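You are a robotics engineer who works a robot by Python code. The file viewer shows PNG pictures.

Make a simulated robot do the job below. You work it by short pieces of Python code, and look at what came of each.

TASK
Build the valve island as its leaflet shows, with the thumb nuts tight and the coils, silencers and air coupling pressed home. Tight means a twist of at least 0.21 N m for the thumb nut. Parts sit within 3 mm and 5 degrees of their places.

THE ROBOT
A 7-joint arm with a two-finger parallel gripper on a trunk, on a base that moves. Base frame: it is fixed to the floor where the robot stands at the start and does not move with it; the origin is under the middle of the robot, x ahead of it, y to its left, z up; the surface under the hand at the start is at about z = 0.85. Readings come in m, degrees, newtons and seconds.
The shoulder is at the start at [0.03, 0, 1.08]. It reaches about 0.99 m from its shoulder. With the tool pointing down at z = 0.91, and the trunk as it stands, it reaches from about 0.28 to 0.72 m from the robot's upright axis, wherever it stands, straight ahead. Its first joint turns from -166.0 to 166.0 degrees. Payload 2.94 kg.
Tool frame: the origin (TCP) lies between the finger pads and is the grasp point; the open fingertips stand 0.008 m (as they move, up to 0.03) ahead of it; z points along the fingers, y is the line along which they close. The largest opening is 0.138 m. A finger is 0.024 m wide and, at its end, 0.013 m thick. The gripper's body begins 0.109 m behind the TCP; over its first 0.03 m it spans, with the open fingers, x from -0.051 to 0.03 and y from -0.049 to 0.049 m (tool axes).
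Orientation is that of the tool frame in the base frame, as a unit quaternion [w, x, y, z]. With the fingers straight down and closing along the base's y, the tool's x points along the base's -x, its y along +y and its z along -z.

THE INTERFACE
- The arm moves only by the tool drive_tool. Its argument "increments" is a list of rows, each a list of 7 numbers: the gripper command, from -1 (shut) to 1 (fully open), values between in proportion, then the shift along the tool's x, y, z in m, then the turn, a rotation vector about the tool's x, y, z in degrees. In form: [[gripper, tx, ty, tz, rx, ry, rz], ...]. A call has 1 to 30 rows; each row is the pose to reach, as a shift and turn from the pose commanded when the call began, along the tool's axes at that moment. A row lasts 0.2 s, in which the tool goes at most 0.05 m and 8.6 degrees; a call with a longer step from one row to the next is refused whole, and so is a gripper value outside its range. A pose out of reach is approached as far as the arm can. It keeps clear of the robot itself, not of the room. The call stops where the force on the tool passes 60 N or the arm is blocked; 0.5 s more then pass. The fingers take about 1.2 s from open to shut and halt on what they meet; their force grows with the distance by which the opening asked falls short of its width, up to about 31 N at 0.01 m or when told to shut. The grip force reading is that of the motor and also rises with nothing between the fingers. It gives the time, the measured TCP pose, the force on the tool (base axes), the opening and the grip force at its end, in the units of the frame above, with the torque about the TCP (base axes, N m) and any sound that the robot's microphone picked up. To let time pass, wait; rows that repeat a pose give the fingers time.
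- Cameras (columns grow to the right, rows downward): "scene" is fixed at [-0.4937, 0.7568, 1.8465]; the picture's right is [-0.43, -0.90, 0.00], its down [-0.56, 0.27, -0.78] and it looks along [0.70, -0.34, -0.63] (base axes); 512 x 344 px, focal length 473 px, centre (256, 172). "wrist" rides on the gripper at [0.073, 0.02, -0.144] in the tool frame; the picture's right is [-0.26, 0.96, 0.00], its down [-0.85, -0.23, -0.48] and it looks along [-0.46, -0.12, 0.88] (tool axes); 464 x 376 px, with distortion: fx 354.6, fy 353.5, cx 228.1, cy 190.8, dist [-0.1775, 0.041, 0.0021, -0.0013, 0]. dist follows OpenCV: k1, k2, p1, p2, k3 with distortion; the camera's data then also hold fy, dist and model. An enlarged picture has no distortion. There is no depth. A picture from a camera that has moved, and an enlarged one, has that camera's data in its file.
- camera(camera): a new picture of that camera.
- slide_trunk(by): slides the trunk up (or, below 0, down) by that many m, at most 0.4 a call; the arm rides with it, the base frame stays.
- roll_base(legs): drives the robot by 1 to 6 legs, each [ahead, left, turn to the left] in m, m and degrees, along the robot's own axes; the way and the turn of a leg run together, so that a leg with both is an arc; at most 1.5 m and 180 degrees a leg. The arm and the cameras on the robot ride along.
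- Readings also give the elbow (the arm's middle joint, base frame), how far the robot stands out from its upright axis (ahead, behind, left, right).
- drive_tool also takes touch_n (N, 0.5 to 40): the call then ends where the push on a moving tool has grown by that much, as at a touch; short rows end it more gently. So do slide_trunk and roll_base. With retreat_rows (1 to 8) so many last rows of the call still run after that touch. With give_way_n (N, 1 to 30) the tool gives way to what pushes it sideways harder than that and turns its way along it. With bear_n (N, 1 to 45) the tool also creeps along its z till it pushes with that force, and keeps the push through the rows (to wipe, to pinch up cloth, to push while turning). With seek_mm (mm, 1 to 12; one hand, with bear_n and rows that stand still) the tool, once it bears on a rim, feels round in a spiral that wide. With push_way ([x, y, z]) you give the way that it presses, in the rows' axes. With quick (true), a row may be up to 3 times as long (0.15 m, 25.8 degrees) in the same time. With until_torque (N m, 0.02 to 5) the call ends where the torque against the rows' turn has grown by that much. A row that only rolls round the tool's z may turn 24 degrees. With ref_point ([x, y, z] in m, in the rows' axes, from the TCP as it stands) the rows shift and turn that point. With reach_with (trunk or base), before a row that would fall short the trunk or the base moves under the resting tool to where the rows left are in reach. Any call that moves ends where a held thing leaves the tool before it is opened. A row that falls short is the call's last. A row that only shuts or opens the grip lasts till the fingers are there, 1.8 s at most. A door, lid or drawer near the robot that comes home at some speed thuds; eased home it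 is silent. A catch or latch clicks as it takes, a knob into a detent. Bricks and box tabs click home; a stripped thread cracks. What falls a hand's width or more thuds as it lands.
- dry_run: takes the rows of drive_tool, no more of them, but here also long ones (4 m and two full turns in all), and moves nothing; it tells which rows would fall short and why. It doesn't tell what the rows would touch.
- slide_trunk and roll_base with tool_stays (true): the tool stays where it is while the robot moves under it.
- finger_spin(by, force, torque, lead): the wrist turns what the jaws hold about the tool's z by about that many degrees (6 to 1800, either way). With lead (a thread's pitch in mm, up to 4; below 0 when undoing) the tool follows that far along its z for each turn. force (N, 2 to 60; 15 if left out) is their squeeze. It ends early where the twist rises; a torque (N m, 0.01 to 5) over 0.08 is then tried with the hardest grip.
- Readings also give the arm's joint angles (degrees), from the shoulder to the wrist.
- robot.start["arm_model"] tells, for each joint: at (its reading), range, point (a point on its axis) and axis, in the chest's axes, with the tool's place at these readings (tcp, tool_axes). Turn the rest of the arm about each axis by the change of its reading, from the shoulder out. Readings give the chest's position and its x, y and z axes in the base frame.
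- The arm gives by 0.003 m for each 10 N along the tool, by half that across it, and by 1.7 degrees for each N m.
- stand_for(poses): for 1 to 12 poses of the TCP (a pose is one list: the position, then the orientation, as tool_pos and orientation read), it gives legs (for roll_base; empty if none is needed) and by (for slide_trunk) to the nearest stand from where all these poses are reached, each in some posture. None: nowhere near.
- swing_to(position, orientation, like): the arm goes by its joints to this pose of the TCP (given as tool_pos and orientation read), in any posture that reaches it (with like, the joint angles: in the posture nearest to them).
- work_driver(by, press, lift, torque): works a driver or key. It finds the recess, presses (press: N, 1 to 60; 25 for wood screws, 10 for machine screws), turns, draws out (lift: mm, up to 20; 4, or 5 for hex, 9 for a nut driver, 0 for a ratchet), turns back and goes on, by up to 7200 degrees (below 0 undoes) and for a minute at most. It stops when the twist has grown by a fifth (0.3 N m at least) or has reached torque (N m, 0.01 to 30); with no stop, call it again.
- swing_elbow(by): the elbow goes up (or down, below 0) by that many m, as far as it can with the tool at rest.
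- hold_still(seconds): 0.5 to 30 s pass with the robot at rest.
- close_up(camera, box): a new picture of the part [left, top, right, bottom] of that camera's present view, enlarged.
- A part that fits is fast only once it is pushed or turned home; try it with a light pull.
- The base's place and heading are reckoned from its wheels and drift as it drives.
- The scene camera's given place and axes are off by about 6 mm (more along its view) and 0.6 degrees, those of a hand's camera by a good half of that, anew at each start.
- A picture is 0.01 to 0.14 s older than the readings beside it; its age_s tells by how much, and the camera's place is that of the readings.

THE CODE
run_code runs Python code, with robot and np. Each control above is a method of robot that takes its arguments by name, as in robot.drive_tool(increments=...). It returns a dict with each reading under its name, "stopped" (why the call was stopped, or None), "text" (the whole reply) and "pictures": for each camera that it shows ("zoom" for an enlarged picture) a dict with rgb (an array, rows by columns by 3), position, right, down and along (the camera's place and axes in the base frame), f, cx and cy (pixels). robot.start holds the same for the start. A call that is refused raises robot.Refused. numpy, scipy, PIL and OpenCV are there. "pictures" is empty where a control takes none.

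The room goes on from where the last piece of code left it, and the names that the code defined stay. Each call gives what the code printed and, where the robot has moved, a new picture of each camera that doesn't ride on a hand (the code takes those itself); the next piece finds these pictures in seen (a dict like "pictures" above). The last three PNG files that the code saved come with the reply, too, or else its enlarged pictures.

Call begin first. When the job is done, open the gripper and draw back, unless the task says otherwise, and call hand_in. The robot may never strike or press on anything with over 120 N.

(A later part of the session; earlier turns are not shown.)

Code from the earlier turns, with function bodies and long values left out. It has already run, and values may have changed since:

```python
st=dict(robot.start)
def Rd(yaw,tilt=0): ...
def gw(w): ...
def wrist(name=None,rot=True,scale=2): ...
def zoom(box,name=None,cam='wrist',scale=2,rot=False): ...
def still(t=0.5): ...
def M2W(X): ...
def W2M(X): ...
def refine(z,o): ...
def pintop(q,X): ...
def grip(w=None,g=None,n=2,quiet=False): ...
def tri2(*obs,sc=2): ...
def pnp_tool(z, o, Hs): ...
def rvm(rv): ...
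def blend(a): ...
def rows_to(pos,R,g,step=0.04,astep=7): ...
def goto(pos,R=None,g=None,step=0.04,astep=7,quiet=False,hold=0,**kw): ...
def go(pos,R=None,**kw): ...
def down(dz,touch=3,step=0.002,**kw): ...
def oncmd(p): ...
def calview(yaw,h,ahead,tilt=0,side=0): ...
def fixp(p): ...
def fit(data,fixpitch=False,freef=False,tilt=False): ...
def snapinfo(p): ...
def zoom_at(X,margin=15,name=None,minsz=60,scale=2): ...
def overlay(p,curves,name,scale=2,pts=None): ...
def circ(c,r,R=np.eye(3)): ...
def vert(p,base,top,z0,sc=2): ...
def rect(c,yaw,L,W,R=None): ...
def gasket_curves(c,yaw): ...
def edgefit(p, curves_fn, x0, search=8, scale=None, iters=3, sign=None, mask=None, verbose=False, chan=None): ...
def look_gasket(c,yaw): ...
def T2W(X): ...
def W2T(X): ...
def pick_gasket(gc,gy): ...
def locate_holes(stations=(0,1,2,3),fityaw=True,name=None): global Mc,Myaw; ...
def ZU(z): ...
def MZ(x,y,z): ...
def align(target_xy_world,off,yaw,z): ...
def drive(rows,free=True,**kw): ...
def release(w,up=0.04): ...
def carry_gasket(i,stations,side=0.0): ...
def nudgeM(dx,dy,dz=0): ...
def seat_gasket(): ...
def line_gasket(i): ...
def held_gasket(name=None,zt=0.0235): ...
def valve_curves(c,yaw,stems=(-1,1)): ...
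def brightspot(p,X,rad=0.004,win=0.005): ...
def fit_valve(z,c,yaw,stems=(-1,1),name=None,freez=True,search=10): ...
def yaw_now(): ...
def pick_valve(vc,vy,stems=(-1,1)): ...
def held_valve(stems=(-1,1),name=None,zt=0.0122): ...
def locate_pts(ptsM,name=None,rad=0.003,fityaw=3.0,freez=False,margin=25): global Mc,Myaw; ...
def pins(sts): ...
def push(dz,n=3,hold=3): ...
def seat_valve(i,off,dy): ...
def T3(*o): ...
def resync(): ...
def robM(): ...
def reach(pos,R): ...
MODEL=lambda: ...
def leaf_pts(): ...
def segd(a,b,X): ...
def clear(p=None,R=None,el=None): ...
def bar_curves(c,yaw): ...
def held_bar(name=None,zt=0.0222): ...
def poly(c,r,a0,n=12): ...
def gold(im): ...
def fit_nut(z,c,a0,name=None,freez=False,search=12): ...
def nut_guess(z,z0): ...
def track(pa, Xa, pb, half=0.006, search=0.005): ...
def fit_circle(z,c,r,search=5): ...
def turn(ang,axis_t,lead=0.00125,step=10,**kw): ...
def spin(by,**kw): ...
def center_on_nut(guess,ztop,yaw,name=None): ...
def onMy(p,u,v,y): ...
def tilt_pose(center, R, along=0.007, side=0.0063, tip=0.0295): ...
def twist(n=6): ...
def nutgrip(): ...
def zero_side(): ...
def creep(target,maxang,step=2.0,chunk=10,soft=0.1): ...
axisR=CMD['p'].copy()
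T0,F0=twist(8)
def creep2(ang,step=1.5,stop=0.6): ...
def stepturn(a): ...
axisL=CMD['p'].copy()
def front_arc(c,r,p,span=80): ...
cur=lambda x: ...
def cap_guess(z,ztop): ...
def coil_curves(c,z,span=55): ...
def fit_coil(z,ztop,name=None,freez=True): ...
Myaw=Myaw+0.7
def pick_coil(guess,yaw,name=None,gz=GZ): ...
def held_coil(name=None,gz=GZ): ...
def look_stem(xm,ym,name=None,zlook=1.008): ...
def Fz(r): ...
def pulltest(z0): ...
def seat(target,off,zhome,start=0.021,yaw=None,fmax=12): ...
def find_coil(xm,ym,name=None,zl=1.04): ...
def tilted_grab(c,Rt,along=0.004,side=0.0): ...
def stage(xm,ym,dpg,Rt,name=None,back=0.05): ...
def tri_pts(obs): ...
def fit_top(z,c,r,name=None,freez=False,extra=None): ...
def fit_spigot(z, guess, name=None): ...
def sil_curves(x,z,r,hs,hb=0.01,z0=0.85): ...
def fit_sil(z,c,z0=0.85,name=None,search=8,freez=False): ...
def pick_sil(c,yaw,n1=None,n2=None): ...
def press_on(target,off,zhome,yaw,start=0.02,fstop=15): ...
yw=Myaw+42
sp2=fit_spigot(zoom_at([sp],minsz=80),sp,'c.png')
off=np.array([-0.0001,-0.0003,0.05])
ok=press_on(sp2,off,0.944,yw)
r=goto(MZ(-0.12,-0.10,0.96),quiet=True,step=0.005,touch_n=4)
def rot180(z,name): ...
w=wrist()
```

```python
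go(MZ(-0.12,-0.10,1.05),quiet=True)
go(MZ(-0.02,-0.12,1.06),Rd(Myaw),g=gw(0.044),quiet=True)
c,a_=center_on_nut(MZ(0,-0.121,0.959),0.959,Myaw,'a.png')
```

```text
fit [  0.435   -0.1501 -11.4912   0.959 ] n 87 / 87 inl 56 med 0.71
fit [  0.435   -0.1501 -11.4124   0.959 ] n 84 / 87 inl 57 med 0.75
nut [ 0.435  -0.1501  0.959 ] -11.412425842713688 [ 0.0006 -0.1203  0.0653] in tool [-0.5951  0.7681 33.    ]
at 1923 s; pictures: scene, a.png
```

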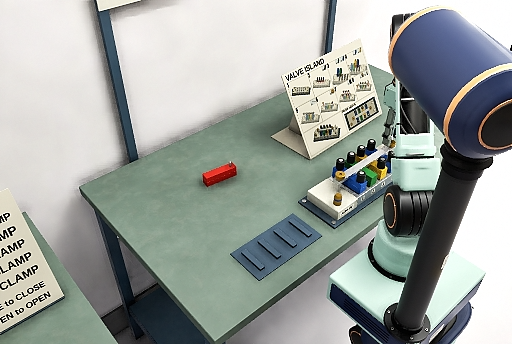

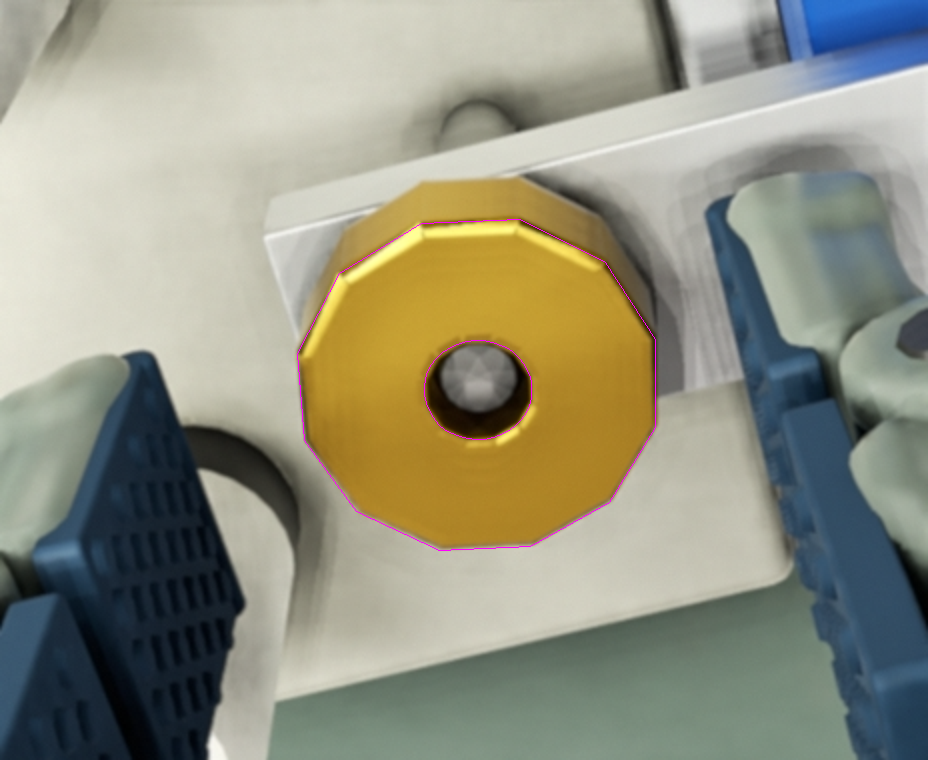

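```python
def nut_check(c,a_,name):
    global T0
    yaw=a_+15; yaw+=30*round((Myaw-yaw)/30)
    go([c[0],c[1],0.992],Rd(yaw),g=gw(0.039),quiet=True,step=0.004,hold=1)
    r=goto(ZU(0.977),step=0.002,touch_n=3,quiet=True); assert not r['stopped']
    T0,F0=twist(5); nutgrip(); T,F=twist(4); print('after grip',(T-T0).round(3),(F-F0).round(1),st['gripper_width'])
    tot=0
    for i in range(10):
        t=stepturn(0.7); tot+=0.7
        if abs(t)>0.27: break
    T,F=twist(6); print('turned',tot,'held torque',(T-T0).round(3))
    grip(0.039,quiet=True); go(ZU(0.992),quiet=True,step=0.005); go([c[0],c[1],0.992],Rd(Myaw),g=gw(0.044),quiet=True,hold=1); still()
    z=zoom_at([c],minsz=110); c2,a2=fit_nut(z,c,a_,name,search=5); print('angle before/after',a_,a2)
nut_check(c,a_,'a.png')
```

```text
after grip [ 0.052  0.01  -0.028] [ 0.3 -0.   0.2] 0.0289
0.7 Tz now 0.04 then 0.009 F [ 0.2 -0.1  0.1] w 0.0289  
0.7 Tz now 0.02 then -0.021 F [ 0.5 -0.1  0.1] w 0.0289  
0.7 Tz now -0.03 then -0.021 F [-0.1 -0.1  0.2] w 0.0289  
0.7 Tz now -0.06 then -0.081 F [-0.2 -0.1  0.1] w 0.0282  
0.7 Tz now -0.05 then -0.061 F [ 0.  -0.1  0.2] w 0.0282  
0.7 Tz now -0.09 then -0.076 F [-0.1 -0.1  0. ] w 0.0282  
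0.7 Tz now -0.03 then -0.066 F [-0.   0.4  0.2] w 0.0279  
0.7 Tz now 0.09 then 0.104 F [0.3 0.  0.1] w 0.0279  
0.7 Tz now 0.23 then 0.164 F [-0.1 -0.3  0.3] w 0.0279  
0.7 Tz now 0.29 then 0.189 F [ 0.1 -0.2  0.4] w 0.0279  
turned 7.000000000000001 held torque [0.011 0.016 0.154]
fit [  0.4344  -0.1501 -10.9918   0.959 ] n 77 / 87 inl 48 med 0.54
angle before/after -11.412425842713688 -10.991783635049659
at 1955 s; pictures: scene, a.png
```

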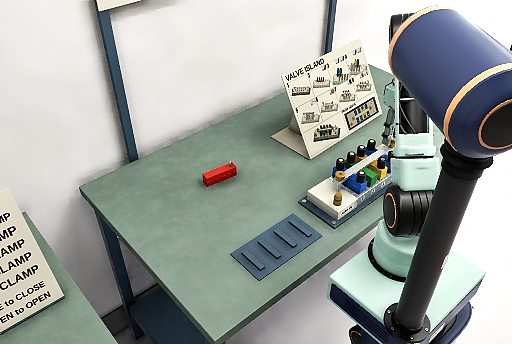

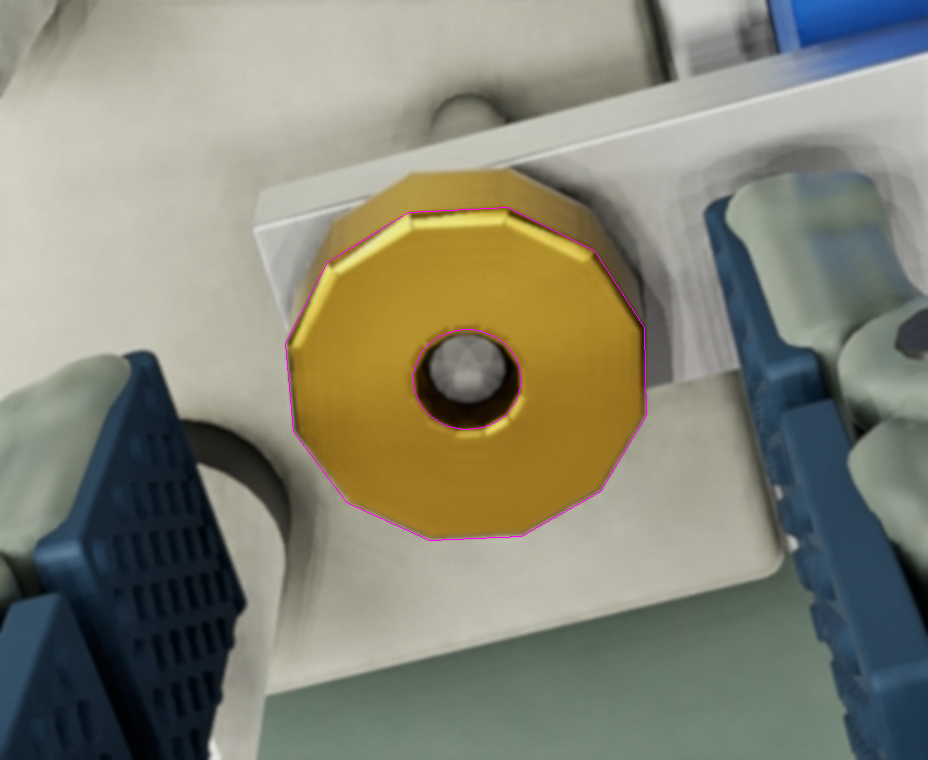

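```python
def nut_check(c,a_,name,dy=-5):
    global T0
    yaw=a_+15+dy; yaw+=30*round((Myaw-yaw)/30)
    go([c[0],c[1],0.992],Rd(yaw),g=gw(0.039),quiet=True,step=0.004,hold=1)
    r=goto(ZU(0.977),step=0.002,touch_n=3,quiet=True); assert not r['stopped']
    T0,F0=twist(5); nutgrip(); T,F=twist(3); print('after grip',(T-T0).round(3),(F-F0).round(1),st['gripper_width'])
    tot=0
    for i in range(12):
        t=stepturn(0.9); tot+=0.9
        if abs(t)>0.31: break
    T,F=twist(3); print('turned',tot,'held torque',(T-T0).round(3))
    grip(0.039,quiet=True); go(ZU(0.992),quiet=True,step=0.005); go([c[0],c[1],0.992],Rd(Myaw),g=gw(0.044),quiet=True,hold=1); still()
    z=zoom_at([c],minsz=110); c2,a2=fit_nut(z,c,a_,name,search=5); print('angle before/after',a_,a2)
nut_check(c,-11.2,'a.png')
```

```text
after grip [0.049 0.053 0.015] [-1.4  1.9  0. ] 0.0297
0.9 Tz now 0.41 then 0.427 F [-0.5  0.2  0. ] w 0.0297  
turned 0.9 held torque [ 0.009 -0.01   0.409]
fit [  0.4343  -0.1501 -12.4638   0.959 ] n 77 / 87 inl 43 med 0.75
angle before/after -11.2 -12.463843924015853
at 1970 s; pictures: scene, a.png
```

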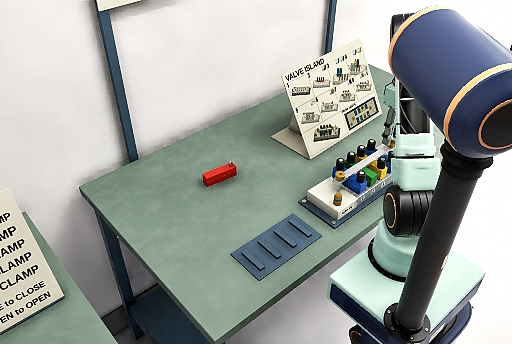

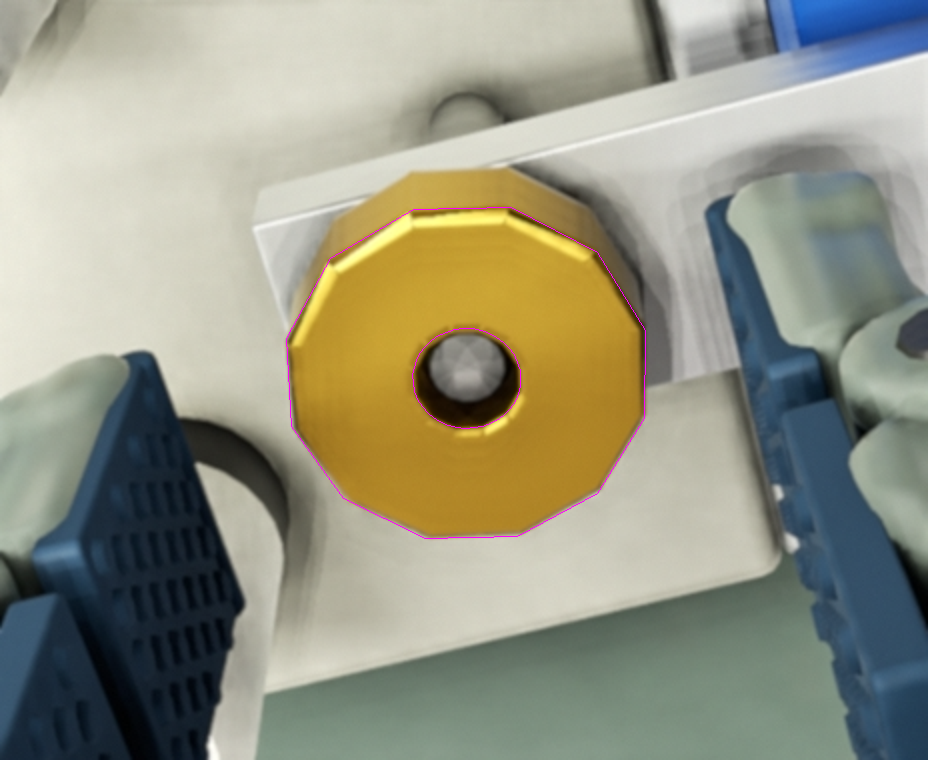

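```python
go(ZU(1.04),quiet=True); go(MZ(0.0,0.122,1.04),quiet=True)
c,a_=center_on_nut(MZ(0,0.122,0.959),0.959,Myaw,'a.png')
def nut_check(c,a_,name,dy=-5):
    global T0
    yaw=a_+15+dy; yaw+=30*round((Myaw-yaw)/30)
    go([c[0],c[1],0.992],Rd(yaw),g=gw(0.039),quiet=True,step=0.004,hold=1)
    r=goto(ZU(0.977),step=0.002,touch_n=3,quiet=True); assert not r['stopped']
    T0,F0=twist(5); nutgrip(); T,F=twist(3); print('after grip',(T-T0).round(3),(F-F0).round(1),st['gripper_width'])
    tot=0
    for i in range(18):
        t=stepturn(0.35); tot+=0.35
        if abs(t)>0.27: break
    T,F=twist(3); print('turned',tot,'held torque',(T-T0).round(3))
    grip(0.039,quiet=True); go(ZU(0.992),quiet=True,step=0.005); go([c[0],c[1],0.992],Rd(Myaw),g=gw(0.044),quiet=True,hold=1); still()
    z=zoom_at([c],minsz=110); c2,a2=fit_nut(z,c,a_,name,search=5); print('angle before/after',a_,a2)
```

```text
fit [0.3668 0.0837 8.393  0.959 ] n 87 / 87 inl 54 med 0.81
fit [0.3668 0.0838 8.8096 0.959 ] n 85 / 87 inl 56 med 0.75
nut [0.3668 0.0838 0.959 ] 8.809572135373374 [0.0016 0.1233 0.0653] in tool [-1.702   1.1794 33.    ]
at 1975 s; pictures: scene, a.png
```

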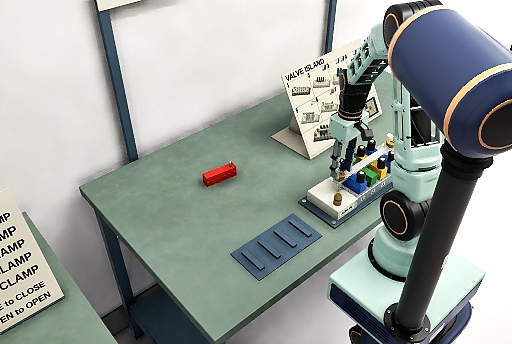

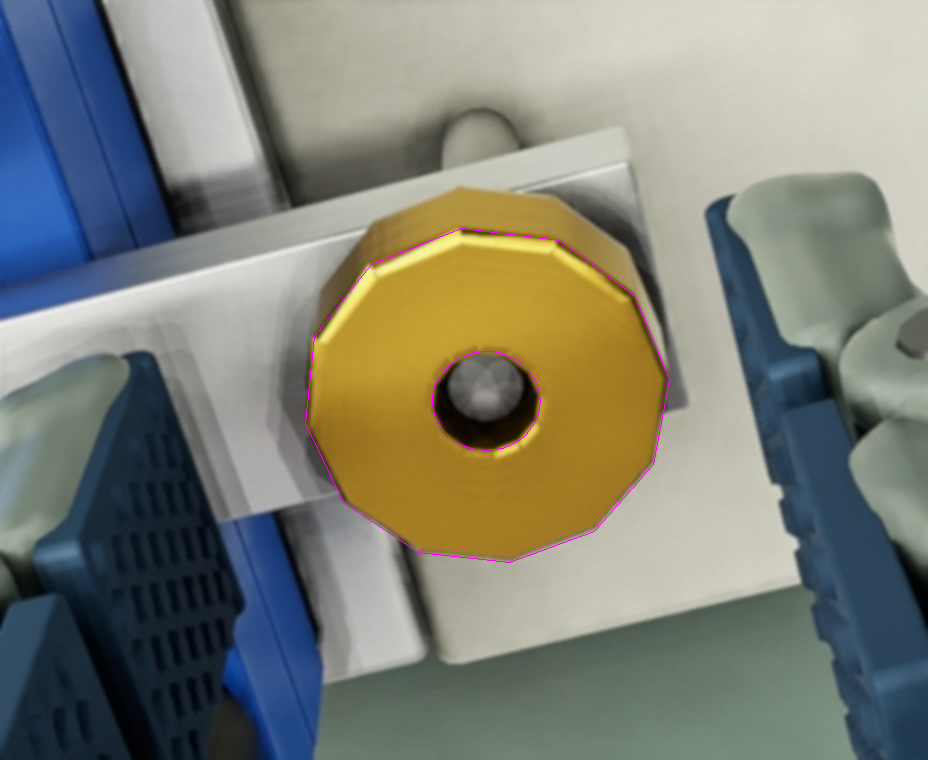

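```python
nut_check(c,a_,'a.png')
```

```text
after grip [0.049 0.011 0.043] [-0.7  2.7  0.1] 0.0298
0.35 Tz now 0.19 then 0.215 F [-2.1  1.3 -0.1] w 0.0298  
0.35 Tz now 0.44 then 0.380 F [-2.2  1.7  0. ] w 0.0298  
turned 0.7 held torque [0.005 0.021 0.393]
fit [0.3673 0.0839 8.4968 0.959 ] n 81 / 87 inl 50 med 0.74
angle before/after 8.809572135373374 8.496794231935741
at 1991 s; pictures: scene, a.png
```

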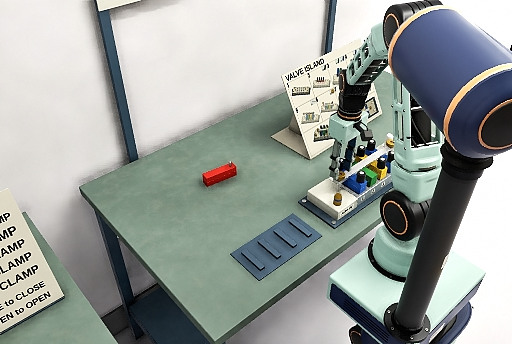

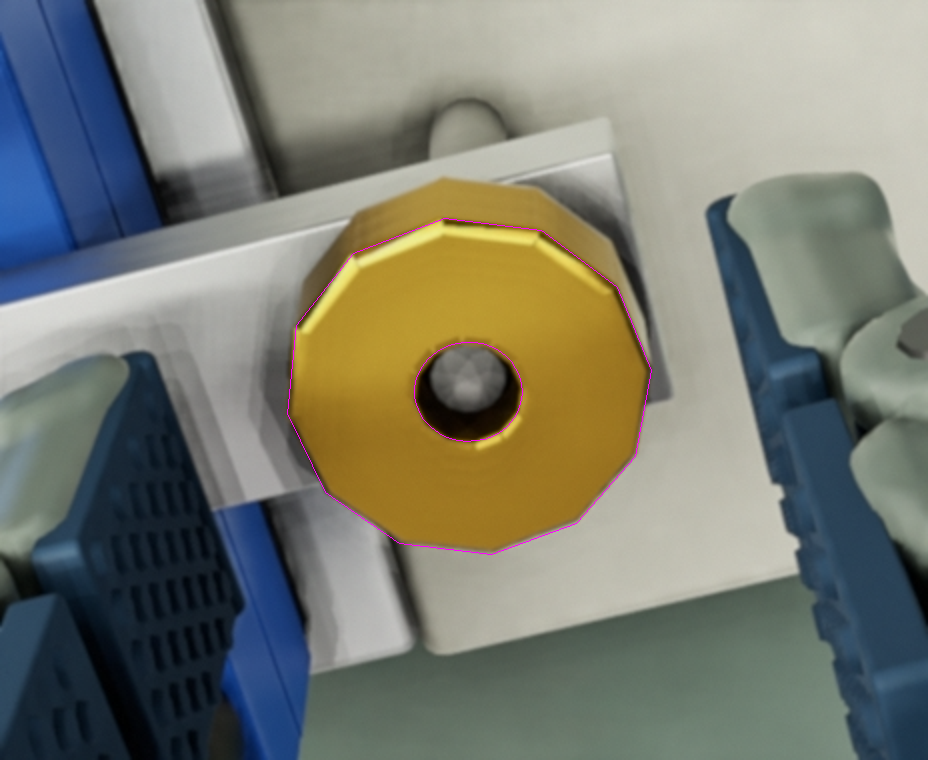

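```python
go(ZU(1.08),quiet=True); go(MZ(-0.01,0.0,1.20),Rd(Myaw),g=1,quiet=True); still()
rot180(wrist(),'a.png')
go(MZ(0.02,0.15,1.22),g=1,quiet=True); go(MZ(0.0,0.55,1.25),g=1,quiet=True); still(1.0)
print(st['gripper_width'],st['mean force'])
from PIL import Image
now=robot.camera(camera='scene')['pictures']['scene']['rgb']; s0=robot.start['pictures']['scene']['rgb']
Image.fromarray(np.hstack([s0,now])).resize((1536,516),Image.LANCZOS).save('b.png')
zoom([295,120,425,235],'c.png','scene')
```

```text
0.1381 [-0.01, 0.06, -0.06]
at 1999 s; pictures: scene, a.png, b.png, c.png
```

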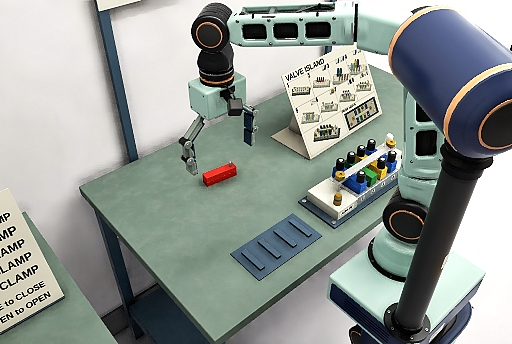

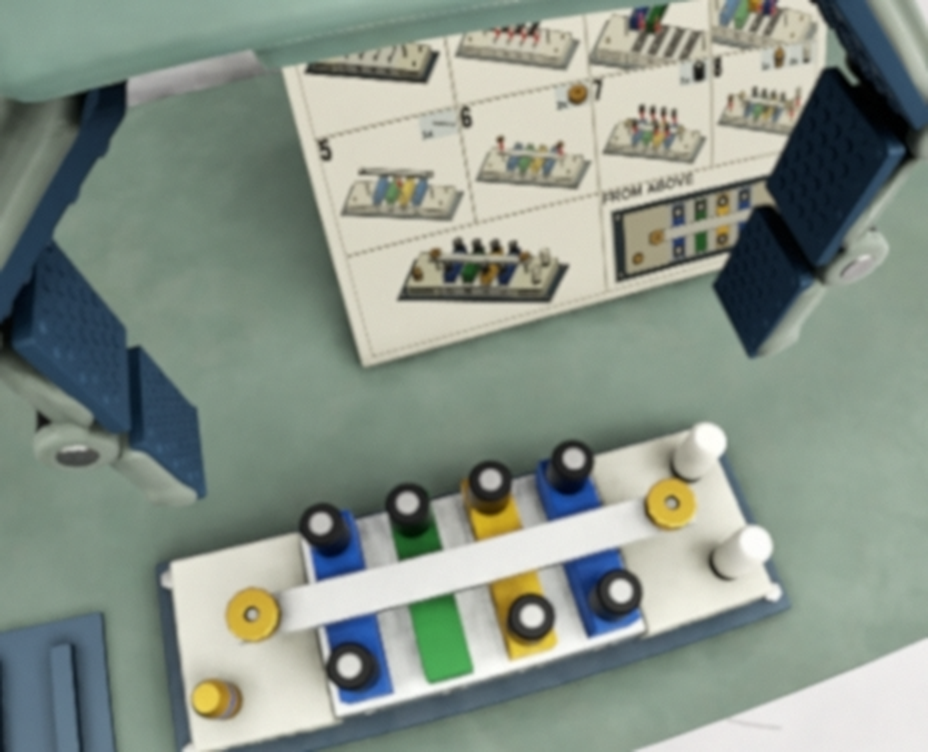

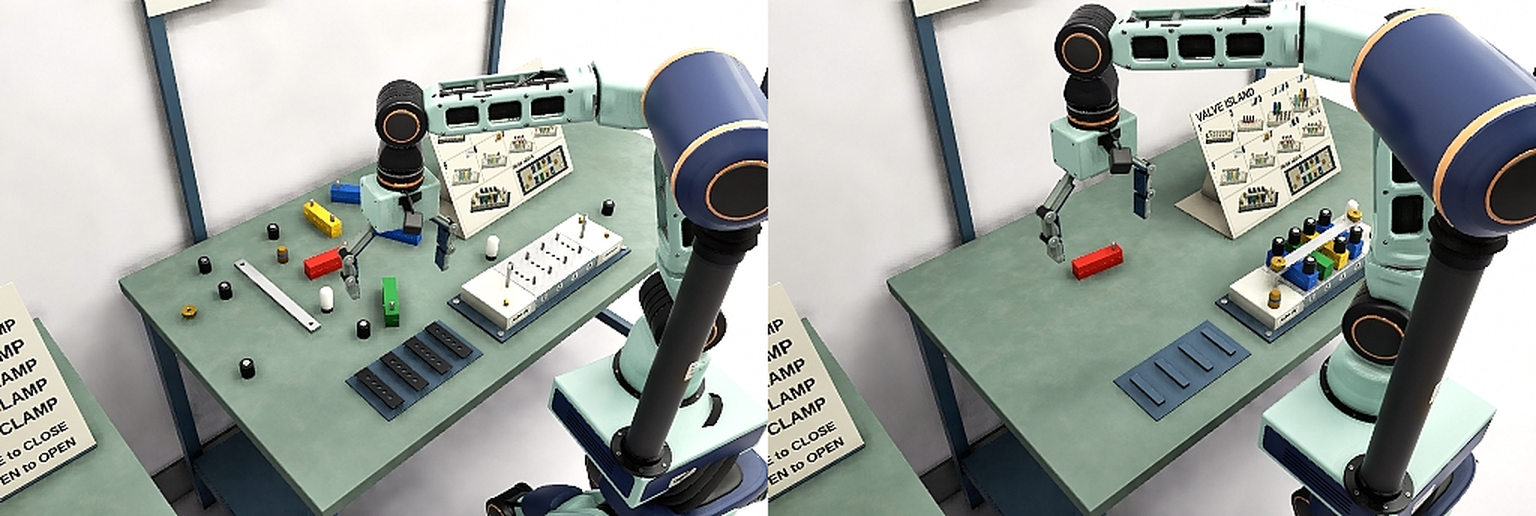

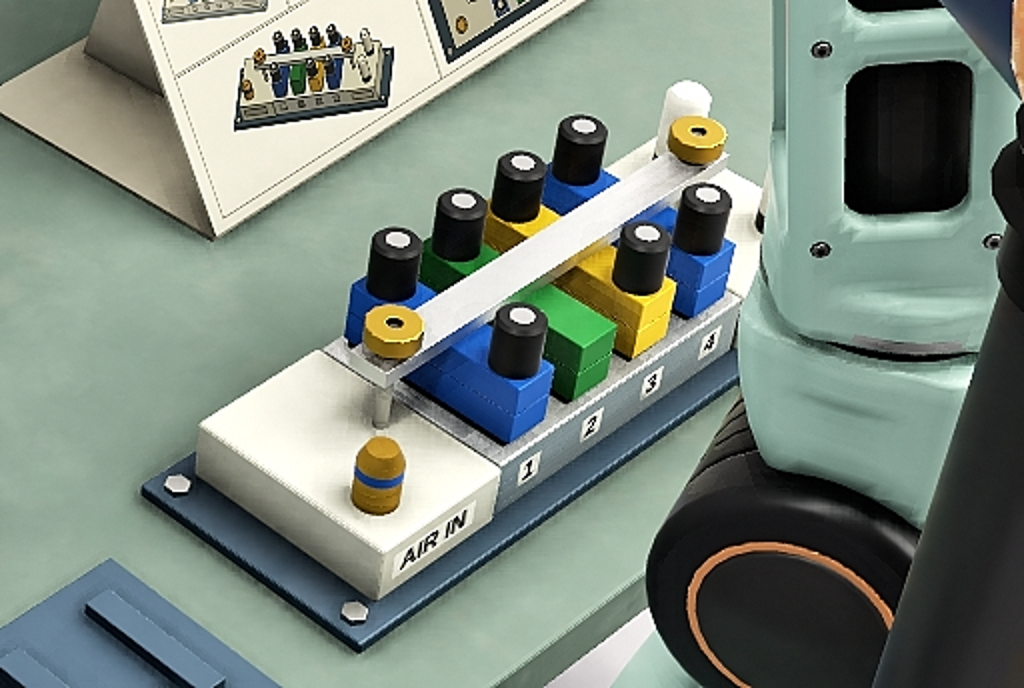

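Request:
hand_in()

```text
Handed in.
```

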